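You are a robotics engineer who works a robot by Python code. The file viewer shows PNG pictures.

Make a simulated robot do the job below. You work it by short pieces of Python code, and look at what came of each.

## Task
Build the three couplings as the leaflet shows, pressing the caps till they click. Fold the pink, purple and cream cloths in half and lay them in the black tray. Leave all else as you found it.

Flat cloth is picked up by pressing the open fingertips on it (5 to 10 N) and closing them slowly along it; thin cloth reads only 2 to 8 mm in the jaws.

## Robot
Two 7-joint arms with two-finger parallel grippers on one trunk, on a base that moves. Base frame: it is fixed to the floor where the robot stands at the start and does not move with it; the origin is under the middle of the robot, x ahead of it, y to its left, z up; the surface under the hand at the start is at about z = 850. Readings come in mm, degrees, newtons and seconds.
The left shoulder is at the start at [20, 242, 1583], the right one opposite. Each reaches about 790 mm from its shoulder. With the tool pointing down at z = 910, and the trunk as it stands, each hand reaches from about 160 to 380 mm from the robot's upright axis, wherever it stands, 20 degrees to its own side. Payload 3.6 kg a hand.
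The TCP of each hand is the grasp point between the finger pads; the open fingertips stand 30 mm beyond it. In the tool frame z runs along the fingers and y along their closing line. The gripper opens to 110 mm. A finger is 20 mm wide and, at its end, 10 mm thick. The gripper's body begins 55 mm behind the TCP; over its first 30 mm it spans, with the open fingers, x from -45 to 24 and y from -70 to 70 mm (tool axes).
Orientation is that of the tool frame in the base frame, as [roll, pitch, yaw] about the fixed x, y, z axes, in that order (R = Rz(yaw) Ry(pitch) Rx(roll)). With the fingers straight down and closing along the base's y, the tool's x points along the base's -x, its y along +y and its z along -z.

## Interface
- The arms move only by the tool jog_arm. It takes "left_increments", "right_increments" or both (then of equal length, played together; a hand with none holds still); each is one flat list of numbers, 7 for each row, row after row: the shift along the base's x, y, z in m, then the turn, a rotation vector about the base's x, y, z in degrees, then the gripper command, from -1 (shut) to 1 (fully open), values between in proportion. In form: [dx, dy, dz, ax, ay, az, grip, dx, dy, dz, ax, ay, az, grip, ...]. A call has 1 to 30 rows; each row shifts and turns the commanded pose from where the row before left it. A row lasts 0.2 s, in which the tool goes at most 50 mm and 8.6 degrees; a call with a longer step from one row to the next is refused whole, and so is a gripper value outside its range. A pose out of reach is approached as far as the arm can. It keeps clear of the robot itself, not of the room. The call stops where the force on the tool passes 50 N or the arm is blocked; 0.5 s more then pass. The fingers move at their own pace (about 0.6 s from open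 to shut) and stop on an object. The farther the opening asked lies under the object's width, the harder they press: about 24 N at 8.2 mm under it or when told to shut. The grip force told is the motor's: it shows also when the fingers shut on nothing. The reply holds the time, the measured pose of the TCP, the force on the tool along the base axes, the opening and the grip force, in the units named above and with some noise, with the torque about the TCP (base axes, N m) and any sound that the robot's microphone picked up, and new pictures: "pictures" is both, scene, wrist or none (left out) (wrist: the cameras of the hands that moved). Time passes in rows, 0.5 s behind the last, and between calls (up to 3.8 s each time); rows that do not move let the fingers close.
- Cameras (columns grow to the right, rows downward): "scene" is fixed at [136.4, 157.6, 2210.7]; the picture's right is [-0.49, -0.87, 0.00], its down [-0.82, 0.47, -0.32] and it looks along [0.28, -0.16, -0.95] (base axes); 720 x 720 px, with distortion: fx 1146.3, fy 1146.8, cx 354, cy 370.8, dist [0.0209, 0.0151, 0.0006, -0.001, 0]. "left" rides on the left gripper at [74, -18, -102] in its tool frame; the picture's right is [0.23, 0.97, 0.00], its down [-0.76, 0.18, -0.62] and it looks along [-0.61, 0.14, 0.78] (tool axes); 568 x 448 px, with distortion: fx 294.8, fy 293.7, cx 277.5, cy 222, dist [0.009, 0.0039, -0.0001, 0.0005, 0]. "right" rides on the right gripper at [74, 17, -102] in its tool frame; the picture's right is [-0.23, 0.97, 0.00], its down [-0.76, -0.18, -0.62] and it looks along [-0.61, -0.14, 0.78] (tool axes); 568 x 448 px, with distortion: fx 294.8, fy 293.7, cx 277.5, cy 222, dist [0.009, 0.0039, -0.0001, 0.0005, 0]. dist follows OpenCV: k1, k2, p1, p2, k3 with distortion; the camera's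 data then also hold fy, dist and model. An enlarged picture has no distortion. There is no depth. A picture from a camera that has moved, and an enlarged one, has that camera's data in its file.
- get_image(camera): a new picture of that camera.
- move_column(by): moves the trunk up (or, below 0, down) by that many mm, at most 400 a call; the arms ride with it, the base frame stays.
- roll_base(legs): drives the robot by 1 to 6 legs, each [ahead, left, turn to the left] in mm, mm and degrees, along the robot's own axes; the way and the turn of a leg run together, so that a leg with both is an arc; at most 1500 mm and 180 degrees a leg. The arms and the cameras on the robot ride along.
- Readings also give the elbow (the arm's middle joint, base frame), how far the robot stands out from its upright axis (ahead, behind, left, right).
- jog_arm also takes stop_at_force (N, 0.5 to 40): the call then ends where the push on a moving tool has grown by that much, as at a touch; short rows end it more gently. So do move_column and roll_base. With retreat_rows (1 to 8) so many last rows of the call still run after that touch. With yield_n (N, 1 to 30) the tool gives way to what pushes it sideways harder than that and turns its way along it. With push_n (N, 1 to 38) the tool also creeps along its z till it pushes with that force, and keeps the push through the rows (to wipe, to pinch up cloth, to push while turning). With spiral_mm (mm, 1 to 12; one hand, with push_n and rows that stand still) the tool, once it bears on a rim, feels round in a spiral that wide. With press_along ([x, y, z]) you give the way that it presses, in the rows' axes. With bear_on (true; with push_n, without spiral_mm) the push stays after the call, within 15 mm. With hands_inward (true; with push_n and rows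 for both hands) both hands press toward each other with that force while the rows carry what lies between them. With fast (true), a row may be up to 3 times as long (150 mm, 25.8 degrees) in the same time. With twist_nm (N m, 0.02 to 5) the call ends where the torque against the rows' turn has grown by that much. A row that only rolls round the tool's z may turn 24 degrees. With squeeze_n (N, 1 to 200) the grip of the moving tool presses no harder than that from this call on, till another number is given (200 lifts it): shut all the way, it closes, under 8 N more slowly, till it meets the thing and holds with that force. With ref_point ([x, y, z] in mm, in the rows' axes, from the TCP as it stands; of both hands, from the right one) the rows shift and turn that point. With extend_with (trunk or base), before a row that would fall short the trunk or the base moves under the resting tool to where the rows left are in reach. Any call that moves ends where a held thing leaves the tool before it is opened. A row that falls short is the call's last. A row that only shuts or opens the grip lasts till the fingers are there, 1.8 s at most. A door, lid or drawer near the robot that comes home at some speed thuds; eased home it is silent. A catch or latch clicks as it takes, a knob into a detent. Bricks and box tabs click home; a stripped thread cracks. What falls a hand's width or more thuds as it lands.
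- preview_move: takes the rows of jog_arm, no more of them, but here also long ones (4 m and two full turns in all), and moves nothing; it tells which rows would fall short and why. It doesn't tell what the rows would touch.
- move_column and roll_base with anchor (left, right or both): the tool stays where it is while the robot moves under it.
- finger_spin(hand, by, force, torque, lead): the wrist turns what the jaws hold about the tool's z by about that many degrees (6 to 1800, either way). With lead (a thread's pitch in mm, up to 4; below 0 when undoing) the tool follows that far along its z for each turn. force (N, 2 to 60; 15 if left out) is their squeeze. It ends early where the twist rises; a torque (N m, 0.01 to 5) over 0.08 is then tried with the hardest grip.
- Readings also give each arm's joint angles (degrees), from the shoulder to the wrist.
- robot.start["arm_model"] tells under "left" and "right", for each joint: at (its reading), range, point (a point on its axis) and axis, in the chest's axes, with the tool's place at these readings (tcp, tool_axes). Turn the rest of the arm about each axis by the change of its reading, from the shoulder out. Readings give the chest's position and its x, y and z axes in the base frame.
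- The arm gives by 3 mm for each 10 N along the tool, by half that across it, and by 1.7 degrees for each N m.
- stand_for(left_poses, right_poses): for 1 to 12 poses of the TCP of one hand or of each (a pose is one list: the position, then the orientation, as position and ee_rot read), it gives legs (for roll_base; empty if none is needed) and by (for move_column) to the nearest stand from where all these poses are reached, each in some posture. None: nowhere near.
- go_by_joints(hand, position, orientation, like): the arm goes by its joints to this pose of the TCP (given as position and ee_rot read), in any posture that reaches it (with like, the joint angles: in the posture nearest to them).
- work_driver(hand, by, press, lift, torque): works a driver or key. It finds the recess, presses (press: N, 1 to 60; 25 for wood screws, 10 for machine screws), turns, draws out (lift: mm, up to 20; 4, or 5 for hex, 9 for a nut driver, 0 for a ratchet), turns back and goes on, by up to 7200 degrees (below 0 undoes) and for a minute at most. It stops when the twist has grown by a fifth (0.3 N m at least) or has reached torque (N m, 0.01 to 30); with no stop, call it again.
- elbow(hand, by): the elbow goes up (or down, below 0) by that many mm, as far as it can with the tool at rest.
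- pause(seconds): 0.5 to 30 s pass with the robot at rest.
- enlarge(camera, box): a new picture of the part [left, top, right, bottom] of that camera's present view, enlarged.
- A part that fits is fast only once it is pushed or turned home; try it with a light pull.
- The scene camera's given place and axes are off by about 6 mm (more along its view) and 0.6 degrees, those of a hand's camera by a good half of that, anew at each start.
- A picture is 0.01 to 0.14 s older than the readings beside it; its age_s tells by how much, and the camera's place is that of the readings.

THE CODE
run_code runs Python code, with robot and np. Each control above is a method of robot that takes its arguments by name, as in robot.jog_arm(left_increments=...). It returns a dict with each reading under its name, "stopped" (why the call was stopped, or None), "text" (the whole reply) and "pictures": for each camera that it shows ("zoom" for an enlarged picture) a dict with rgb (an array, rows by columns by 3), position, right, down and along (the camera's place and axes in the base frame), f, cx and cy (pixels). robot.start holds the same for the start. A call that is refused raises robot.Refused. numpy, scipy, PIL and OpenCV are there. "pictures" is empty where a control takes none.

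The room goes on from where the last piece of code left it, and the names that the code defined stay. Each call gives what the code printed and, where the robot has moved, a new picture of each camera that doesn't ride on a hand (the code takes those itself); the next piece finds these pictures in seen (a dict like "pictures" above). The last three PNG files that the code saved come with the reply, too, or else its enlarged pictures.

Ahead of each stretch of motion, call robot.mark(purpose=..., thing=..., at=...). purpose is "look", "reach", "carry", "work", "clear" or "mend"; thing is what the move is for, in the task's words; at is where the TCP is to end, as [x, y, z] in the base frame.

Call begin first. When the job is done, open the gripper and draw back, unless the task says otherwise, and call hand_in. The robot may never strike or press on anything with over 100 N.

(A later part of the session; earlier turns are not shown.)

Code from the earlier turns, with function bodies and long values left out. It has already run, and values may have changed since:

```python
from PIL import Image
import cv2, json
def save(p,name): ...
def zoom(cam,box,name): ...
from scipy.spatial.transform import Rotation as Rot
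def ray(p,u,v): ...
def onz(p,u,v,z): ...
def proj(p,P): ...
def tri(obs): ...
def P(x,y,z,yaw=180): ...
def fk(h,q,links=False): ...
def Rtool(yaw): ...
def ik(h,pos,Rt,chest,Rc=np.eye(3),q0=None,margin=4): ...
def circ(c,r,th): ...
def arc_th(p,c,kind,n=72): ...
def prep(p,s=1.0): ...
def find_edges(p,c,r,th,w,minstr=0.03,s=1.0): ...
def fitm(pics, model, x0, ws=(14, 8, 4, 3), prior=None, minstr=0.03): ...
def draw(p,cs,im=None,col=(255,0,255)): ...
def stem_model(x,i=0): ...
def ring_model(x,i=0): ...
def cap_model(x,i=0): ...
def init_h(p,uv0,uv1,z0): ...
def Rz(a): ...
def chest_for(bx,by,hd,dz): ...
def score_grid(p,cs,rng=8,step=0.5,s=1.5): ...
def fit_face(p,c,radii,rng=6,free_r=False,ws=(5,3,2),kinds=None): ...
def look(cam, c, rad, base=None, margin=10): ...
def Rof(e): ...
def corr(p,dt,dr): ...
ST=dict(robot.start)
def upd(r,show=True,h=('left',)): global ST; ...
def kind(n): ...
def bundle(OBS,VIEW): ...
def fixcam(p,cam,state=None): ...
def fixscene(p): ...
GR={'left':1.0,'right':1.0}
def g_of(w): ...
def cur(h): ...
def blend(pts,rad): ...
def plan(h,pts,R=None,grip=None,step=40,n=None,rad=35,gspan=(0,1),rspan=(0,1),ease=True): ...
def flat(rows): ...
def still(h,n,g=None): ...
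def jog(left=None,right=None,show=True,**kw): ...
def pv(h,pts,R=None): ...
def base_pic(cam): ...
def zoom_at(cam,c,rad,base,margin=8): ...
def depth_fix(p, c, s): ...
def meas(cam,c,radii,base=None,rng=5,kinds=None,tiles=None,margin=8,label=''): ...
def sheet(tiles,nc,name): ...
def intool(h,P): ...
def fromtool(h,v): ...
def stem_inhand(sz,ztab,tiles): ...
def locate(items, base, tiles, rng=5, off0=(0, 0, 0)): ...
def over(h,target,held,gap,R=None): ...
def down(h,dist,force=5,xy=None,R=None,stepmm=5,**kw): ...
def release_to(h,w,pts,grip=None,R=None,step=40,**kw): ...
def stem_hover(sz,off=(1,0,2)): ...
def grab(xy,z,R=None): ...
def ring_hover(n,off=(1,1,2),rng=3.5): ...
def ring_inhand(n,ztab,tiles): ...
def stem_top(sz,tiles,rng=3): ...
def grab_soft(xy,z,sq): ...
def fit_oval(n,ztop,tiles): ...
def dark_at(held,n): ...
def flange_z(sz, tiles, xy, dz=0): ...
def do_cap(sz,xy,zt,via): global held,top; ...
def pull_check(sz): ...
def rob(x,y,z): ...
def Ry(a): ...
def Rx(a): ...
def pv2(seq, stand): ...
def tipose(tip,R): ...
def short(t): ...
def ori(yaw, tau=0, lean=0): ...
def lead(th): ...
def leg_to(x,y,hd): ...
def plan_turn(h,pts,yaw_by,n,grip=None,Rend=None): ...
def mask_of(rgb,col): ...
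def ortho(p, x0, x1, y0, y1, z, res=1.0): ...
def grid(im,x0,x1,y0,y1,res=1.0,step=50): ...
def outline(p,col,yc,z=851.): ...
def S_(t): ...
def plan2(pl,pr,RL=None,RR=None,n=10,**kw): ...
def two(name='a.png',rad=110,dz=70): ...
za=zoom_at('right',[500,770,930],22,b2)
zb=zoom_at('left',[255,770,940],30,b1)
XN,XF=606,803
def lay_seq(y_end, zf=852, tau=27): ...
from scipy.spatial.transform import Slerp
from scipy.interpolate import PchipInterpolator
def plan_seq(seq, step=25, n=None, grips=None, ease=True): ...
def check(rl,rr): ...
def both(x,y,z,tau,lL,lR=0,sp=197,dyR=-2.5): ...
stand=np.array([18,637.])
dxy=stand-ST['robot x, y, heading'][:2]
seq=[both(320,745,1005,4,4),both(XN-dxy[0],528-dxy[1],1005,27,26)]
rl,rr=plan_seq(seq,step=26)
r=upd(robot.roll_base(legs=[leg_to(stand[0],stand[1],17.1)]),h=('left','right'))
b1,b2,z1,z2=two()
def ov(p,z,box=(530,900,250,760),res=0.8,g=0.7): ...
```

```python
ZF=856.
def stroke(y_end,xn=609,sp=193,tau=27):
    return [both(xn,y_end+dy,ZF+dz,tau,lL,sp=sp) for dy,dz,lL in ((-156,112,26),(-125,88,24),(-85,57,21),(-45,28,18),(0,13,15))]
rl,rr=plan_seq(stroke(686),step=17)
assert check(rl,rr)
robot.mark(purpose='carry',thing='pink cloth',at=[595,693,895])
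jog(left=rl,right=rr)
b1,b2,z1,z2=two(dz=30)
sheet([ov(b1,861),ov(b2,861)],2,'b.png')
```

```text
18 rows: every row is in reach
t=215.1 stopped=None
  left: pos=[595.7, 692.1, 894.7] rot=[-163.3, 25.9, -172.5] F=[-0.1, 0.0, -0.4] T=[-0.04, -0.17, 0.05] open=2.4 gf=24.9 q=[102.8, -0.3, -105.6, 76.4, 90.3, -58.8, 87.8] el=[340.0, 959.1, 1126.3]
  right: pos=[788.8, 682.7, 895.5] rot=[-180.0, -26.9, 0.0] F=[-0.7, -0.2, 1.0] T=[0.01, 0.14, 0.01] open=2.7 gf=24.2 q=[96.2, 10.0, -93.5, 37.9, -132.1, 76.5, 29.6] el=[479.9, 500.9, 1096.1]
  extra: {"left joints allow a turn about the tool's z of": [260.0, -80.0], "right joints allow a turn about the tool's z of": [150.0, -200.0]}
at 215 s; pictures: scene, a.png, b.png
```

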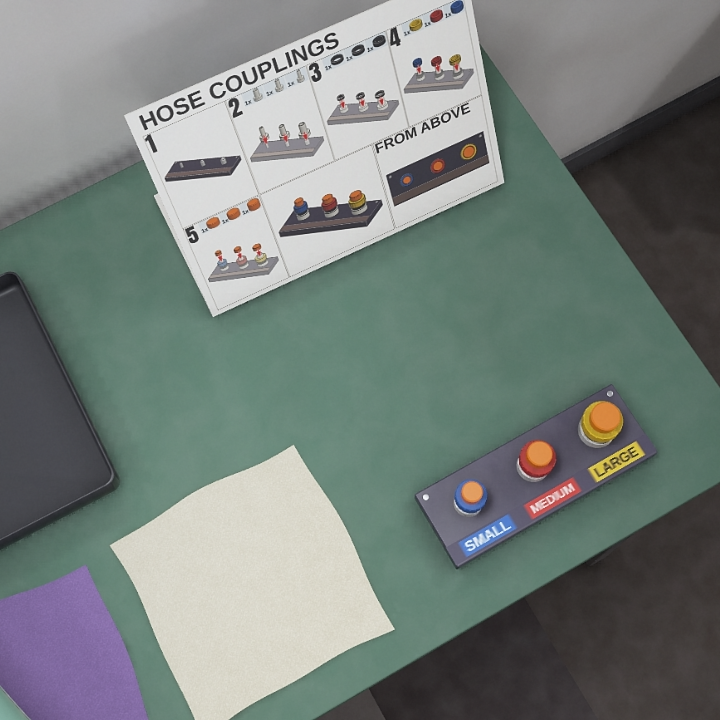

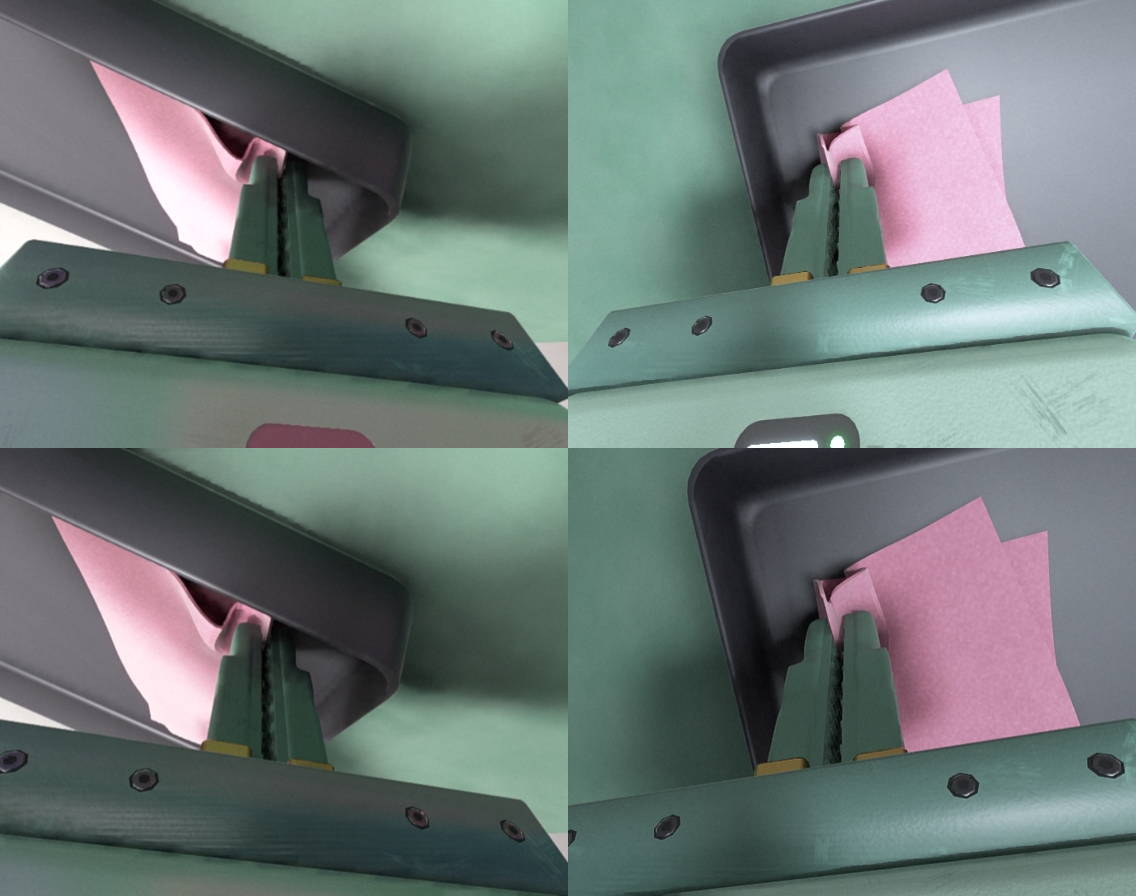

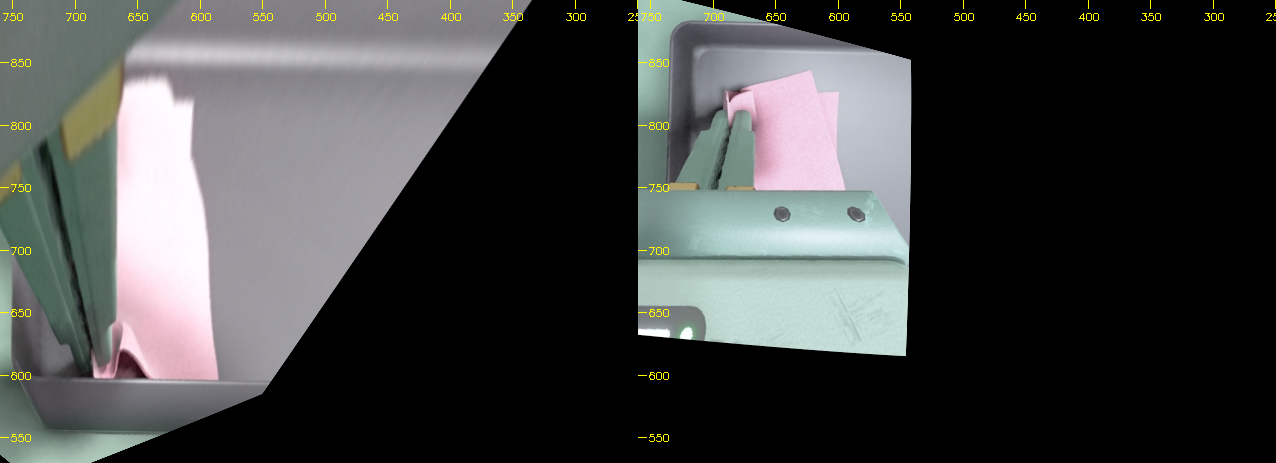

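```python
robot.mark(purpose='clear',thing='pink cloth',at=[590,690,1000])
jog(left=still('left',1,g_of(22)),right=still('right',1,g_of(22)),show=False)
rl,rr=plan_seq([both(607,688,884,27,15,sp=193),both(603,702,905,27,15,sp=193),both(590,690,975,27,12,sp=193)],step=20)
assert check(rl,rr)
jog(left=rl,right=rr)
b1=base_pic('left'); b2=base_pic('right'); sheet([b1['rgb'],b2['rgb']],2,'a.png')
bx_=(540,890,520,760)
sheet([ov(b1,860,bx_,0.5,1),ov(b2,860,bx_,0.5,1)],2,'b.png')
```

```text
8 rows: every row is in reach
t=222.4 stopped=None
  left: pos=[576.5, 696.2, 1001.0] rot=[-166.3, 26.3, -173.8] F=[-0.8, -0.2, -1.1] T=[-0.01, -0.18, 0.02] open=22.4 gf=0.1 q=[116.3, 2.2, -101.7, 83.6, 103.9, -69.4, 91.1] el=[329.0, 970.0, 1200.1]
  right: pos=[769.7, 687.1, 1001.9] rot=[-180.0, -26.9, -0.1] F=[0.7, -0.3, 0.5] T=[0.04, 0.11, 0.03] open=21.8 gf=0.0 q=[108.0, 14.5, -95.2, 50.0, -131.2, 89.3, 28.8] el=[484.0, 477.1, 1158.1]
  extra: {"left joints allow a turn about the tool's z of": [260.0, -120.0], "right joints allow a turn about the tool's z of": [150.0, -200.0]}
at 222 s; pictures: scene, a.png, b.png
```

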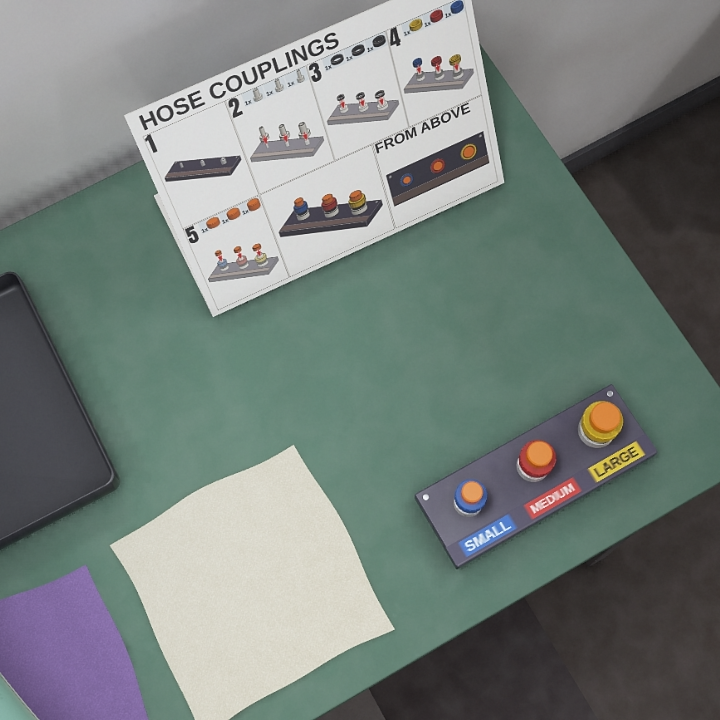

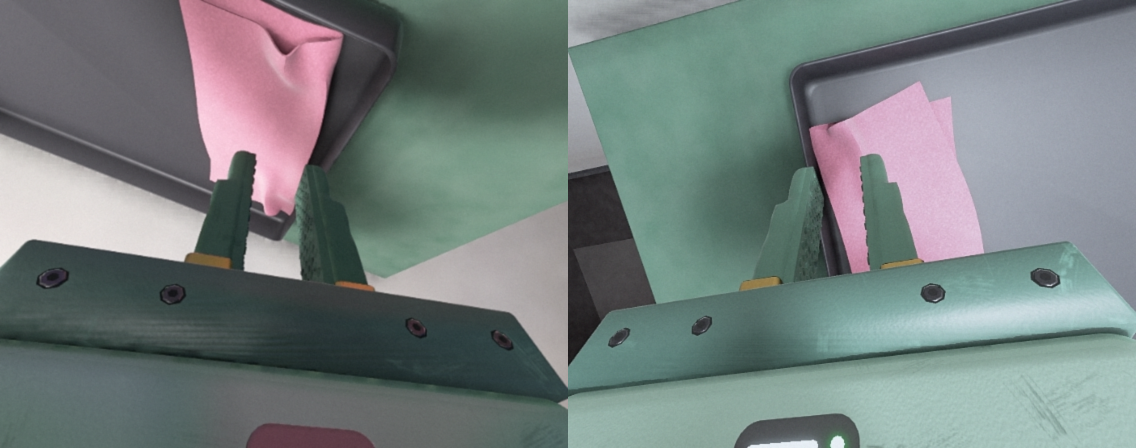

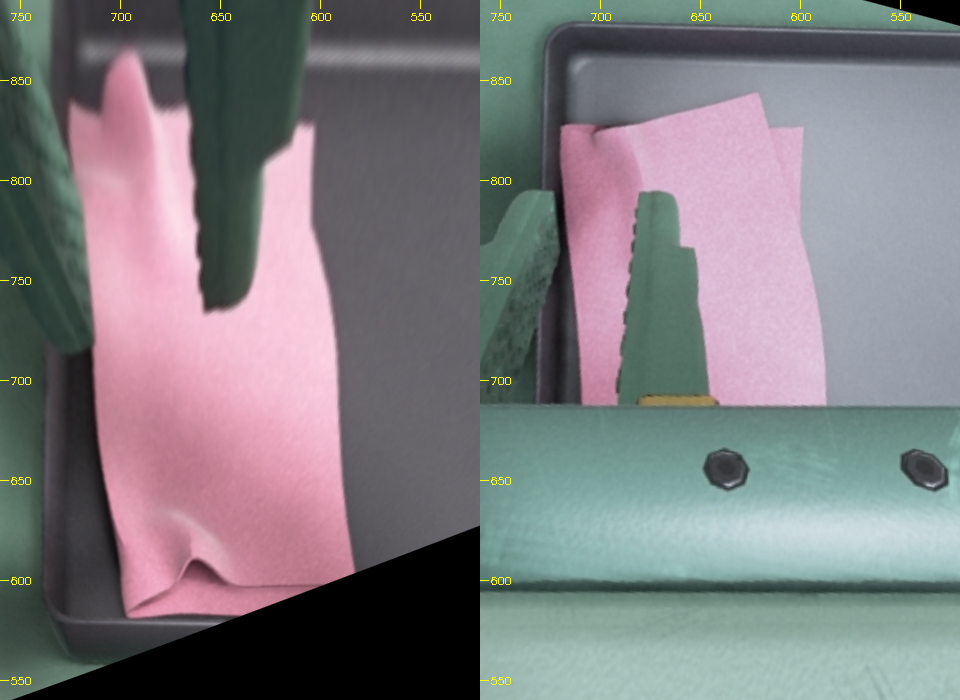

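```python
def edgepose(c,R):
    # TCP pose that puts the low edge of the fingertips at c
    s=1 if R[2,0]<0 else -1
    return (np.array(c,float)-R@np.array([9.5*s,0,30]),R)
RT=ori(0,32,0)
print('corners',onz(b2,919-568,81,859),onz(b2,951-568,96,858))
seq=[(tipose([585,645,975],ori(180,8,14)),edgepose([839,626,876],RT))]
rl,rr=plan_seq(seq,step=25)
for x in rr: x[6]=-1
print(short(pv2(seq+[(seq[0][0],edgepose([839,626,855],RT)),(seq[0][0],edgepose([828,605,855],RT))],ST['robot x, y, heading'])))
assert check(rl,rr)
robot.mark(purpose='mend',thing='pink cloth',at=[831,626,889])
jog(left=rl,right=rr)
b1=base_pic('left'); b2=base_pic('right'); sheet([b1['rgb'],b2['rgb']],2,'a.png')
sheet([ov(b1,859,bx_,0.5,1),ov(b2,859,bx_,0.5,1)],2,'b.png')
```

```text
corners [844.38 621.41 859.  ] [827.28 597.68 858.  ]
ok
7 rows: every row is in reach
t=224.3 stopped=None
  left: pos=[579.9, 651.2, 1004.3] rot=[-166.1, 8.0, -178.3] F=[-0.4, 0.1, -0.5] T=[-0.02, -0.07, 0.02] open=22.4 gf=0.1 q=[111.8, -11.7, -95.1, 55.1, 130.8, -88.1, 75.4] el=[342.0, 894.9, 1176.9]
  right: pos=[830.4, 626.7, 906.2] rot=[179.9, -31.9, 0.0] F=[0.4, 0.2, 0.6] T=[-0.01, 0.09, -0.01] open=0.0 gf=19.3 q=[96.1, 14.7, -92.2, 34.9, -131.3, 69.5, 25.5] el=[484.1, 475.9, 1095.9]
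  extra: {"left joints allow a turn about the tool's z of": [260.0, -110.0], "right joints allow a turn about the tool's z of": [150.0, -200.0]}
at 224 s; pictures: scene, a.png, b.png
```

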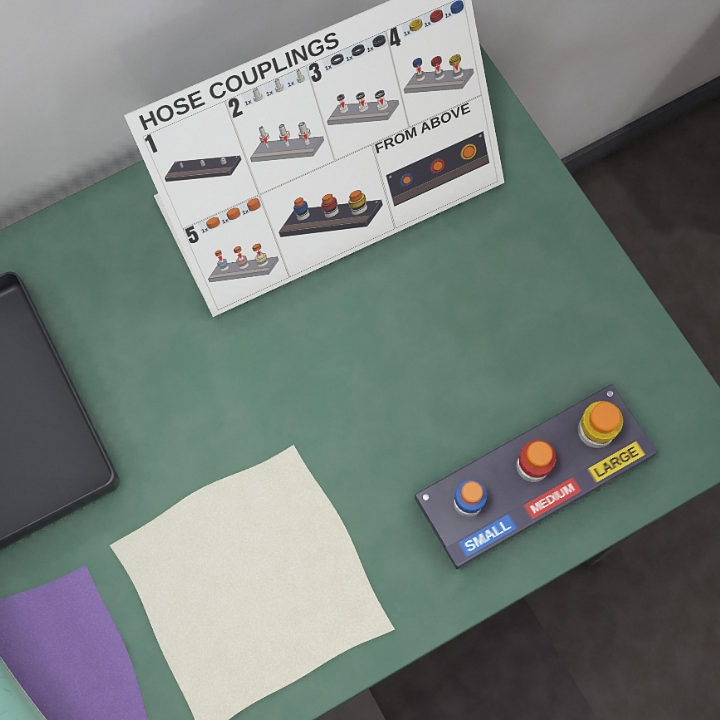

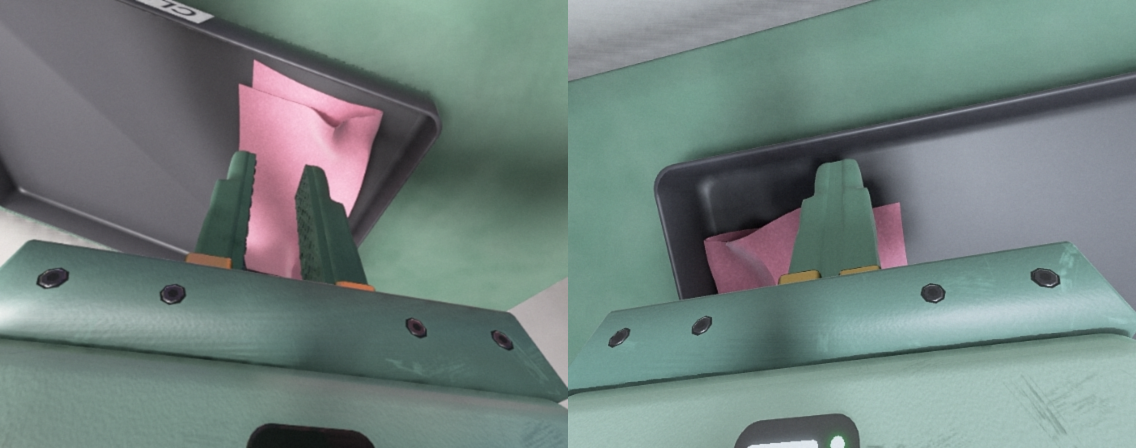

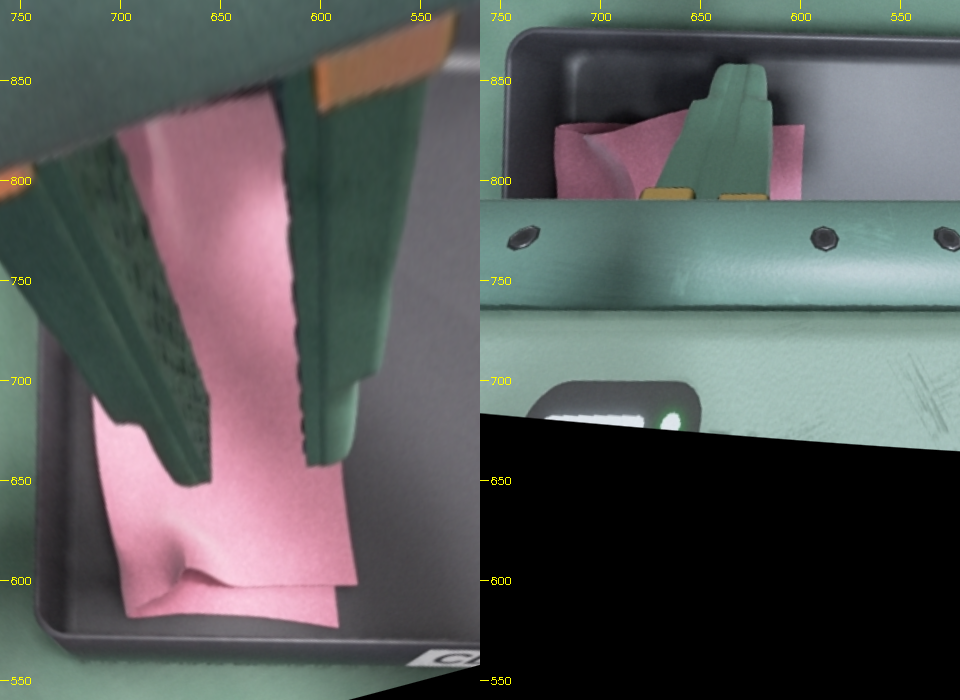

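```python
r=down('right',24,2.5,[830.8,627.5],RT,stepmm=3)
p,R=cur('right'); print('edge at',p+R@[-9.5,0,30])
b2=base_pic('right'); save(b2,'c.png')
rows=still('right',2)+[[-0.012/6,-0.022/6,0,0,0,0,-1] for _ in range(6)]+still('right',1)
r=jog(right=rows,push_n=3,press_along=[0,0,-1])
b1=base_pic('left'); b2=base_pic('right'); sheet([b1['rgb'],b2['rgb']],2,'a.png')
sheet([ov(b1,859,bx_,0.5,1),ov(b2,859,bx_,0.5,1)],2,'b.png')
```

```text
t=226.5 stopped=stopped in row 8 (right hand): the force on the tool changed by as much as was asked; the commanded pose now lies on the row's line, as far along as the tool got
  right: pos=[831.5, 627.6, 887.8] rot=[-179.9, -32.3, 0.0] F=[0.2, -0.4, 0.8] T=[0.05, 0.06, 0.03] open=0.0 gf=18.8 q=[94.1, 13.4, -91.8, 32.3, -131.2, 66.7, 26.0] el=[482.0, 483.2, 1085.0]
  extra: {"right joints allow a turn about the tool's z of": [150.0, -200.0], 'stopped in row 8 (right hand)': "the force on the tool changed by as much as was asked; the commanded pose now lies on the row's line, as far along as the tool got"}
edge at [839.5  627.65 857.37]
t=228.5 stopped=None
  right: pos=[819.2, 605.6, 887.0] rot=[-179.9, -32.4, 0.0] F=[0.8, 0.3, 2.4] T=[0.02, 0.08, 0.01] open=0.0 gf=18.5 q=[94.7, 21.9, -93.5, 46.5, -134.2, 68.5, 32.1] el=[486.1, 436.0, 1087.9]
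  extra: {"right joints allow a turn about the tool's z of": [150.0, -210.0]}
at 228 s; pictures: scene, c.png, a.png, b.png
```

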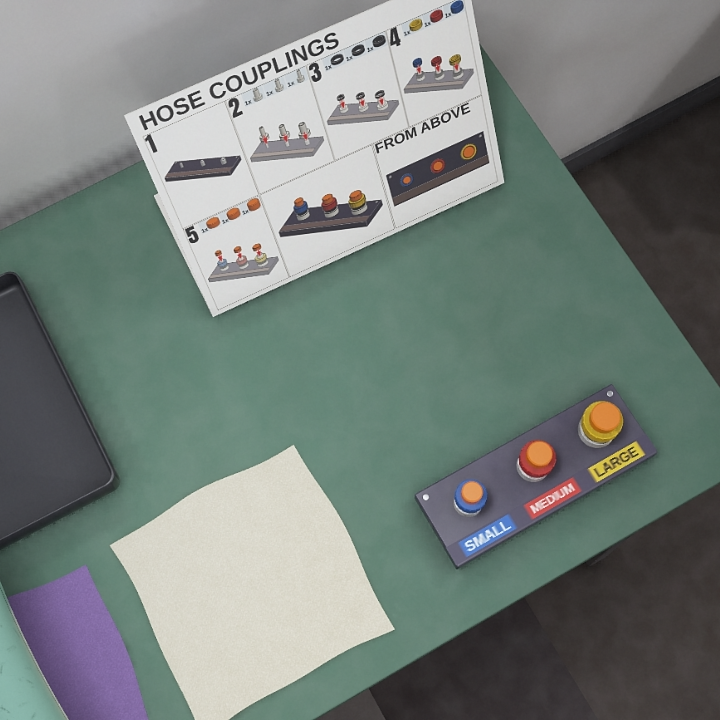

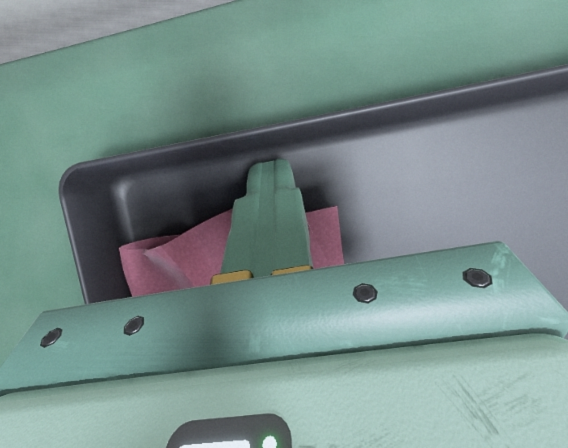

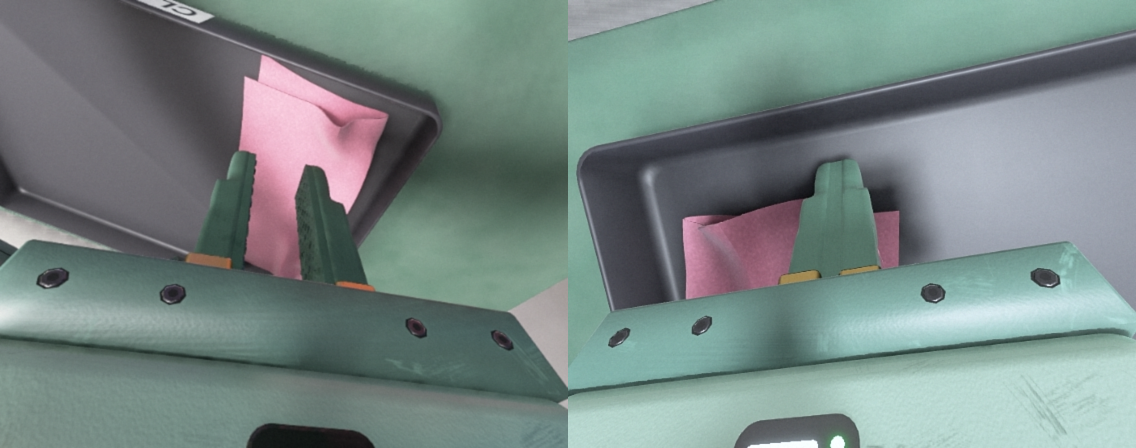

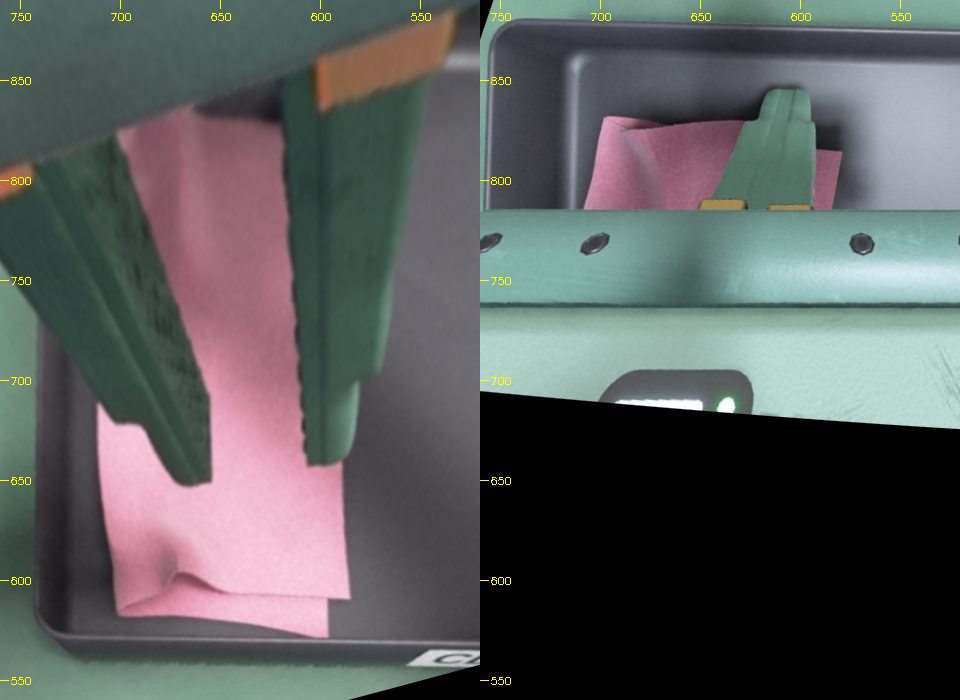

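```python
rows=[[0.008/3,0.010/3,0,0,0,0,-1] for _ in range(3)]+still('right',1)
jog(right=rows,push_n=3,press_along=[0,0,-1])
robot.mark(purpose='clear',thing='pink cloth',at=[720,600,1010])
p,R=cur('right')
rl,rr=plan_seq([(cur('left'),(p+[-4,0,30],R)),(tipose([540,640,985],ori(180,6,12)),tipose([765,615,985],ori(0,24,0)))],step=30)
for x in rr[2:]: x[6]=g_of(44)
for x in rl: x[6]=g_of(44)
assert check(rl,rr)
jog(left=rl,right=rr)
b1=base_pic('left'); b2=base_pic('right'); sheet([b1['rgb'],b2['rgb']],2,'a.png')
sheet([ov(b1,859,bx_,0.5,1),ov(b2,859,bx_,0.5,1)],2,'b.png')
```

```text
t=229.5 stopped=None
  right: pos=[827.1, 615.4, 887.2] rot=[-179.9, -32.3, 0.0] F=[0.3, -1.1, 3.5] T=[0.04, 0.03, 0.02] open=0.0 gf=18.3 q=[94.3, 17.6, -92.6, 39.1, -132.4, 67.5, 28.7] el=[484.9, 459.8, 1086.1]
  extra: {"right joints allow a turn about the tool's z of": [150.0, -200.0]}
7 rows: every row is in reach
t=232.1 stopped=None
  left: pos=[537.4, 646.7, 1014.4] rot=[-167.8, 5.9, -178.7] F=[-0.5, 0.1, -0.3] T=[-0.01, -0.09, 0.01] open=44.5 gf=0.0 q=[115.3, -8.1, -95.6, 67.5, 132.8, -89.2, 84.3] el=[338.0, 914.0, 1195.2]
  right: pos=[752.7, 614.5, 1011.7] rot=[180.0, -23.9, 0.2] F=[0.5, 0.2, 0.5] T=[-0.03, 0.08, -0.02] open=44.2 gf=0.1 q=[110.8, 29.0, -96.2, 66.6, -129.5, 92.9, 28.3] el=[484.0, 396.9, 1169.0]
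  extra: {"left joints allow a turn about the tool's z of": [280.0, -110.0], "right joints allow a turn about the tool's z of": [160.0, -200.0]}
at 232 s; pictures: scene, a.png, b.png
```

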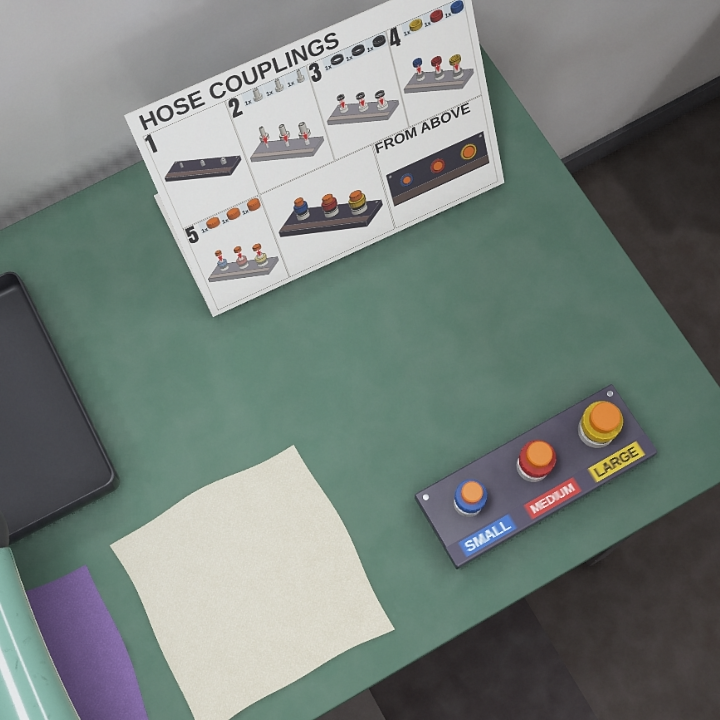

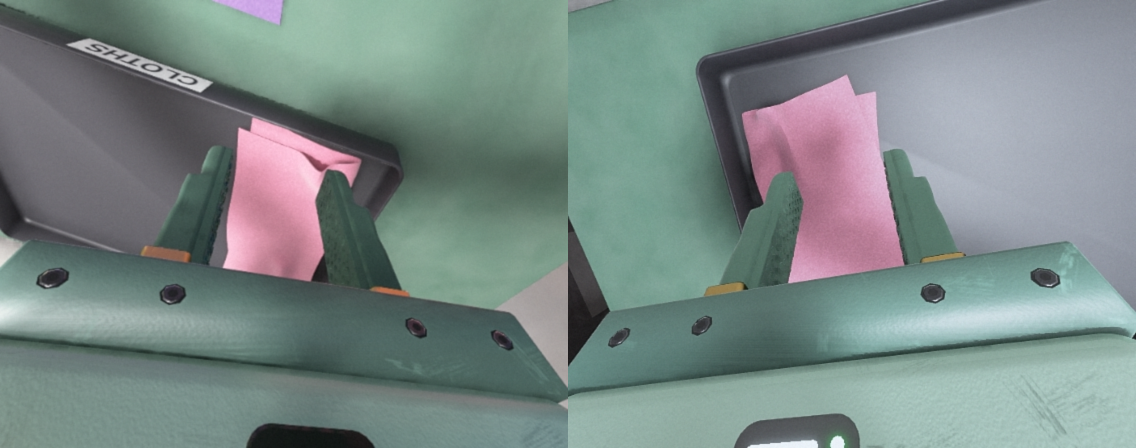

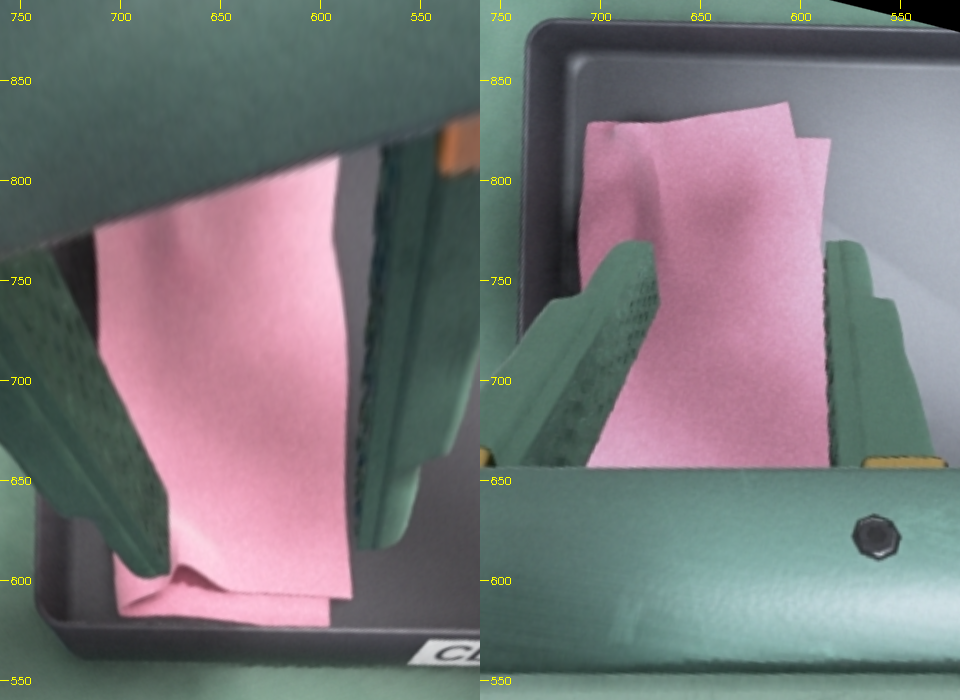

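```python
za=zoom_at('left',[600,668,865],35,b1); zb=zoom_at('right',[815,680,865],35,b2); sheet([za['rgb'],zb['rgb']],2,'a.png')
zs=fixscene(robot.enlarge(camera='scene',box=[270,435,470,635])['pictures']['zoom'])
im=ortho(zs,235,505,50,100,849.5,0.2).astype(float)
d=im[...,0]; d=cv2.GaussianBlur(d,(0,0),1.0); thr=(np.median(d[:,:20])+np.median(d[:,-20:]))/2
ys=[]
for row in d:
    k=np.nonzero(row>thr)[0]
    if len(k)==0 or k.max()>=len(row)-1: ys.append(np.nan); continue
    j=k.max(); ys.append(100-0.2*(j+(row[j]-thr)/(row[j]-row[j+1])))
ys=np.array(ys); xs=505-0.2*np.arange(len(ys))
from scipy.ndimage import gaussian_filter1d
ok=~np.isnan(ys); sl=gaussian_filter1d(np.interp(-xs,-xs[ok],ys[ok]),6,order=1)/0.2
can=np.full((400,len(ys),3),255,np.uint8)
for i in range(len(ys)-1): cv2.line(can,(i,int(200-sl[i]*800)),(i+1,int(200-sl[i+1]*800)),(0,0,0),1)
for x in range(240,505,20): cv2.line(can,(int((505-x)/0.2),380),(int((505-x)/0.2),399),(255,0,0),1)
Image.fromarray(can).save('b.png')
```

```text
at 232 s; pictures: a.png, b.png
```

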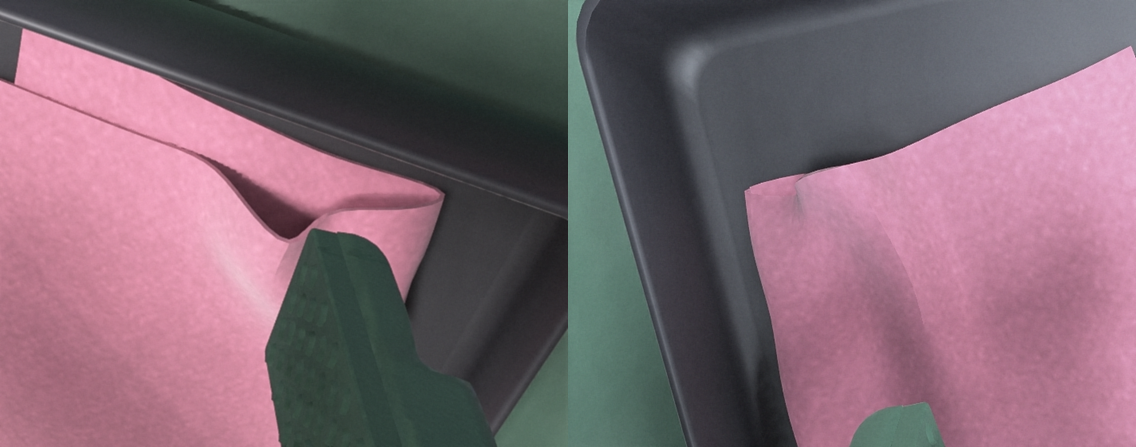

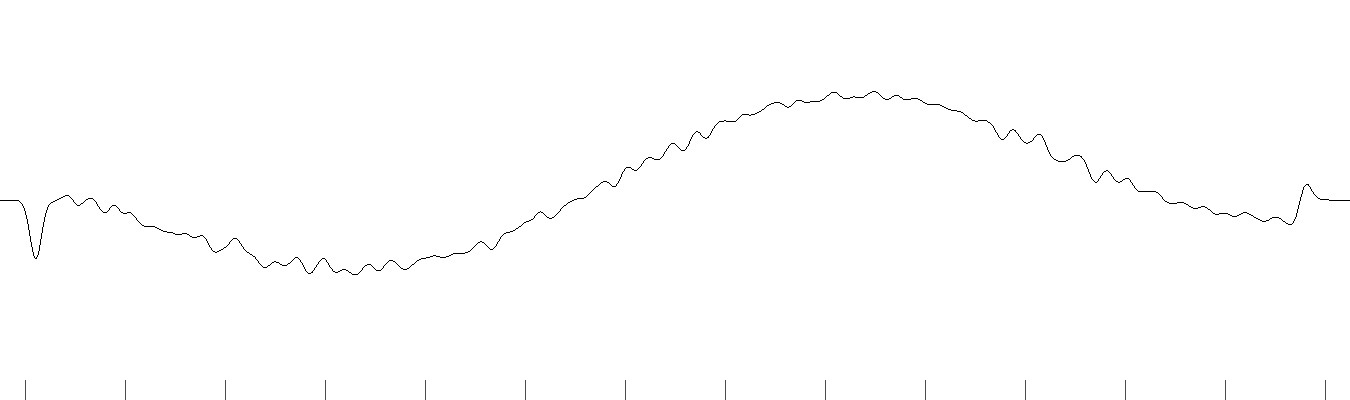

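```python
def bothe(xe,y,z,tau,lL,sp,dyR=-2.5,lR=0,tauR=None):
    # as both(), but xe and z are those of the fingertips' low edge
    tauR=tau if tauR is None else tauR
    s=np.radians(tau); s2=np.radians(tauR)
    return (tipose([xe+9.5*np.cos(s),y,z+9.5*np.sin(s)],ori(180,tau,lL)),tipose([xe+sp+9.5*np.cos(s2),y+dyR,z+9.5*np.sin(s2)],ori(0,tauR,lR)))
for tau in (24,28):
  for st_ in ((-60,370,17),(-85,370,17),(-85,420,17)):
    print('pinch',tau,st_,S_(pv2([bothe(270,477,1000,8,0,215),bothe(258,477,850,tau,0,215),bothe(258,477,1000,tau,0,215)],st_)))
  for st_ in ((15,490,17),(15,505,17),(15,520,17),(22,505,17)):
    print('lay',tau,st_,S_(pv2([bothe(589,548+dy,ZF+dz,tau,lL,213) for dy,dz,lL in ((-156,140,28),(-156,112,28),(-125,88,24),(-85,57,21),(-45,28,18),(0,8,15),(15,40,15))],st_)))
```

```text
pinch 24 (-60, 370, 17) l2, 3:would meet the robot:92.0
pinch 24 (-85, 370, 17) l3:would meet the robot:114.0
pinch 24 (-85, 420, 17) l2, 3:would meet the robot:69.0
lay 24 (15, 490, 17) r6, 7:is stretched:5.0
lay 24 (15, 505, 17) ok
lay 24 (15, 520, 17) ok
lay 24 (22, 505, 17) ok
pinch 28 (-60, 370, 17) l2, 3:would meet the robot:100.0
pinch 28 (-85, 370, 17) l3:would meet the robot:131.0
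pinch 28 (-85, 420, 17) l2, 3:would meet the robot:81.0
lay 28 (15, 490, 17) ok
lay 28 (15, 505, 17) ok
lay 28 (15, 520, 17) ok
lay 28 (22, 505, 17) ok
at 232 s; pictures: scene
```

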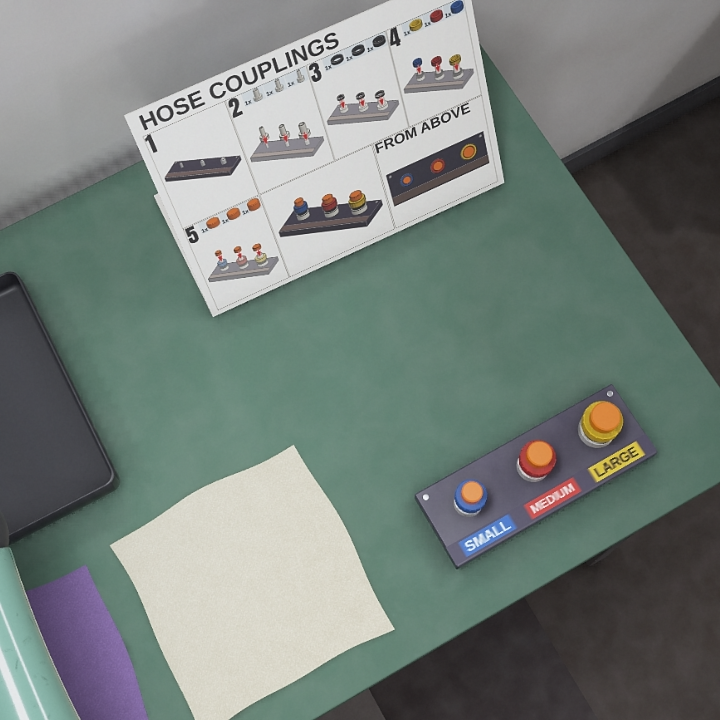

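```python
for tl in (8,16,24):
  for st_ in ((-50,370,17),(-90,390,17),(-130,420,17),(-160,450,17)):
    print('pinch',tl,st_,S_(pv2([bothe(275,477,1000,5,0,215,tauR=8),bothe(258,477,850,tl,0,215,tauR=26),bothe(270,477,950,tl,0,215,tauR=26),bothe(330,460,1000,tl,5,215,tauR=26)],st_)))
  for st_ in ((15,490,17),(15,505,17),(22,490,17)):
    print('lay',tl,st_,S_(pv2([bothe(589,548+dy,ZF+dz,tl,lL,213,tauR=26) for dy,dz,lL in ((-156,140,28),(-156,112,28),(-125,88,24),(-85,57,21),(-45,28,18),(0,8,15),(15,40,15))],st_)))
```

```text
pinch 8 (-50, 370, 17) l2:would meet the robot:35.0
pinch 8 (-90, 390, 17) ok
pinch 8 (-130, 420, 17) ok
pinch 8 (-160, 450, 17) ok
lay 8 (15, 490, 17) l1, 2:joint 2:11.0
lay 8 (15, 505, 17) l1, 2, 3:joint 2:26.0
lay 8 (22, 490, 17) ok
pinch 16 (-50, 370, 17) l2, 3:would meet the robot:80.0
pinch 16 (-90, 390, 17) ok
pinch 16 (-130, 420, 17) ok
pinch 16 (-160, 450, 17) ok
lay 16 (15, 490, 17) ok
lay 16 (15, 505, 17) ok
lay 16 (22, 490, 17) ok
pinch 24 (-50, 370, 17) l2, 3:would meet the robot:97.0
pinch 24 (-90, 390, 17) ok
pinch 24 (-130, 420, 17) ok
pinch 24 (-160, 450, 17) ok
lay 24 (15, 490, 17) ok
lay 24 (15, 505, 17) ok
lay 24 (22, 490, 17) ok
at 232 s; pictures: scene
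```

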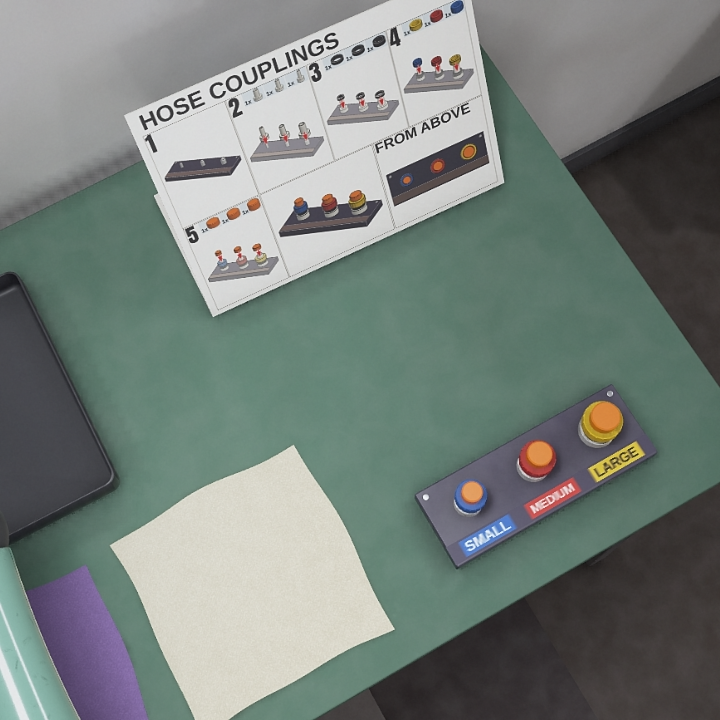

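```python
robot.mark(purpose='reach',thing='purple cloth',at=[258,477,883])
r=upd(robot.roll_base(legs=[leg_to(-105,425,17)]),h=('left','right')); print(r['robot x, y, heading'],r.get('heard'))
rl,rr=plan_seq([bothe(270,477,975,6,0,205,tauR=8)],step=34,grips=g_of(36))
assert check(rl,rr)
jog(left=rl,right=rr)
b1=base_pic('left'); b2=base_pic('right'); sheet([b1['rgb'],b2['rgb']],2,'a.png')
sheet([outline(b1,'purple',477),outline(b2,'purple',477)],2,'b.png')
```

```text
t=234.3 stopped=None
  left: pos=[420.2, 430.8, 1014.2] rot=[-167.8, 5.9, -179.1] F=[-0.1, 0.7, -0.2] T=[-0.09, -0.02, -0.01] open=44.5 gf=0.1 q=[115.3, -8.0, -95.6, 67.5, 132.8, -89.2, 84.3] el=[222.0, 699.0, 1195.0]
  right: pos=[634.7, 397.7, 1011.3] rot=[179.9, -23.9, -0.2] F=[0.4, -0.1, 0.5] T=[0.02, 0.06, 0.01] open=44.2 gf=0.1 q=[110.8, 28.9, -96.2, 66.6, -129.5, 92.9, 28.4] el=[363.9, 180.8, 1169.1]
[-99.4, 426.5, 16.9] None
7 rows: every row is in reach
t=236.2 stopped=None
  left: pos=[275.5, 477.1, 1006.2] rot=[-179.8, 6.2, 179.9] F=[-0.6, 0.0, -0.5] T=[0.03, -0.08, 0.0] open=36.4 gf=0.1 q=[128.3, 2.7, -101.3, 108.1, 131.8, -86.1, 109.4] el=[192.0, 750.9, 1262.2]
  right: pos=[480.3, 474.5, 1005.8] rot=[180.0, -8.1, -0.1] F=[0.3, -0.4, 0.1] T=[0.05, 0.02, 0.01] open=36.4 gf=0.0 q=[112.6, 25.7, -94.3, 87.3, -123.0, 108.4, 43.3] el=[364.0, 198.9, 1180.1]
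  extra: {"left joints allow a turn about the tool's z of": [330.0, -100.0], "right joints allow a turn about the tool's z of": [150.0, -220.0]}
  corners {'nearR': (250.0, 366.0), 'nearL': (254.0, 615.5), 'farR': (494.0, 350.0), 'farL': (506.0, 579.0)}
  edges [(260, 365.5, 615.5), (292, 363.0, 611.5), (324, 358.0, 609.5), (356, 352.5, 608.5), (388, 348.5, 604.5), (420, 349.0, 545.5), (452, 350.0, 558.5), (484, 349.5, 572.0)]
  ends at middle 252.5 508.0
  corners {'nearR': (319.0, 358.5), 'nearL': (319.0, 569.5), 'farR': (488.5, 349.5), 'farL': (503.0, 597.5)}
  edges [(324, 357.5, 568.5), (356, 351.5, 553.5), (388, 348.5, 539.5), (420, 349.0, 598.5), (452, 349.5, 596.0), (484, 348.5, 596.5)]
  ends at middle 318.0 504.0
at 236 s; pictures: scene, a.png, b.png
```

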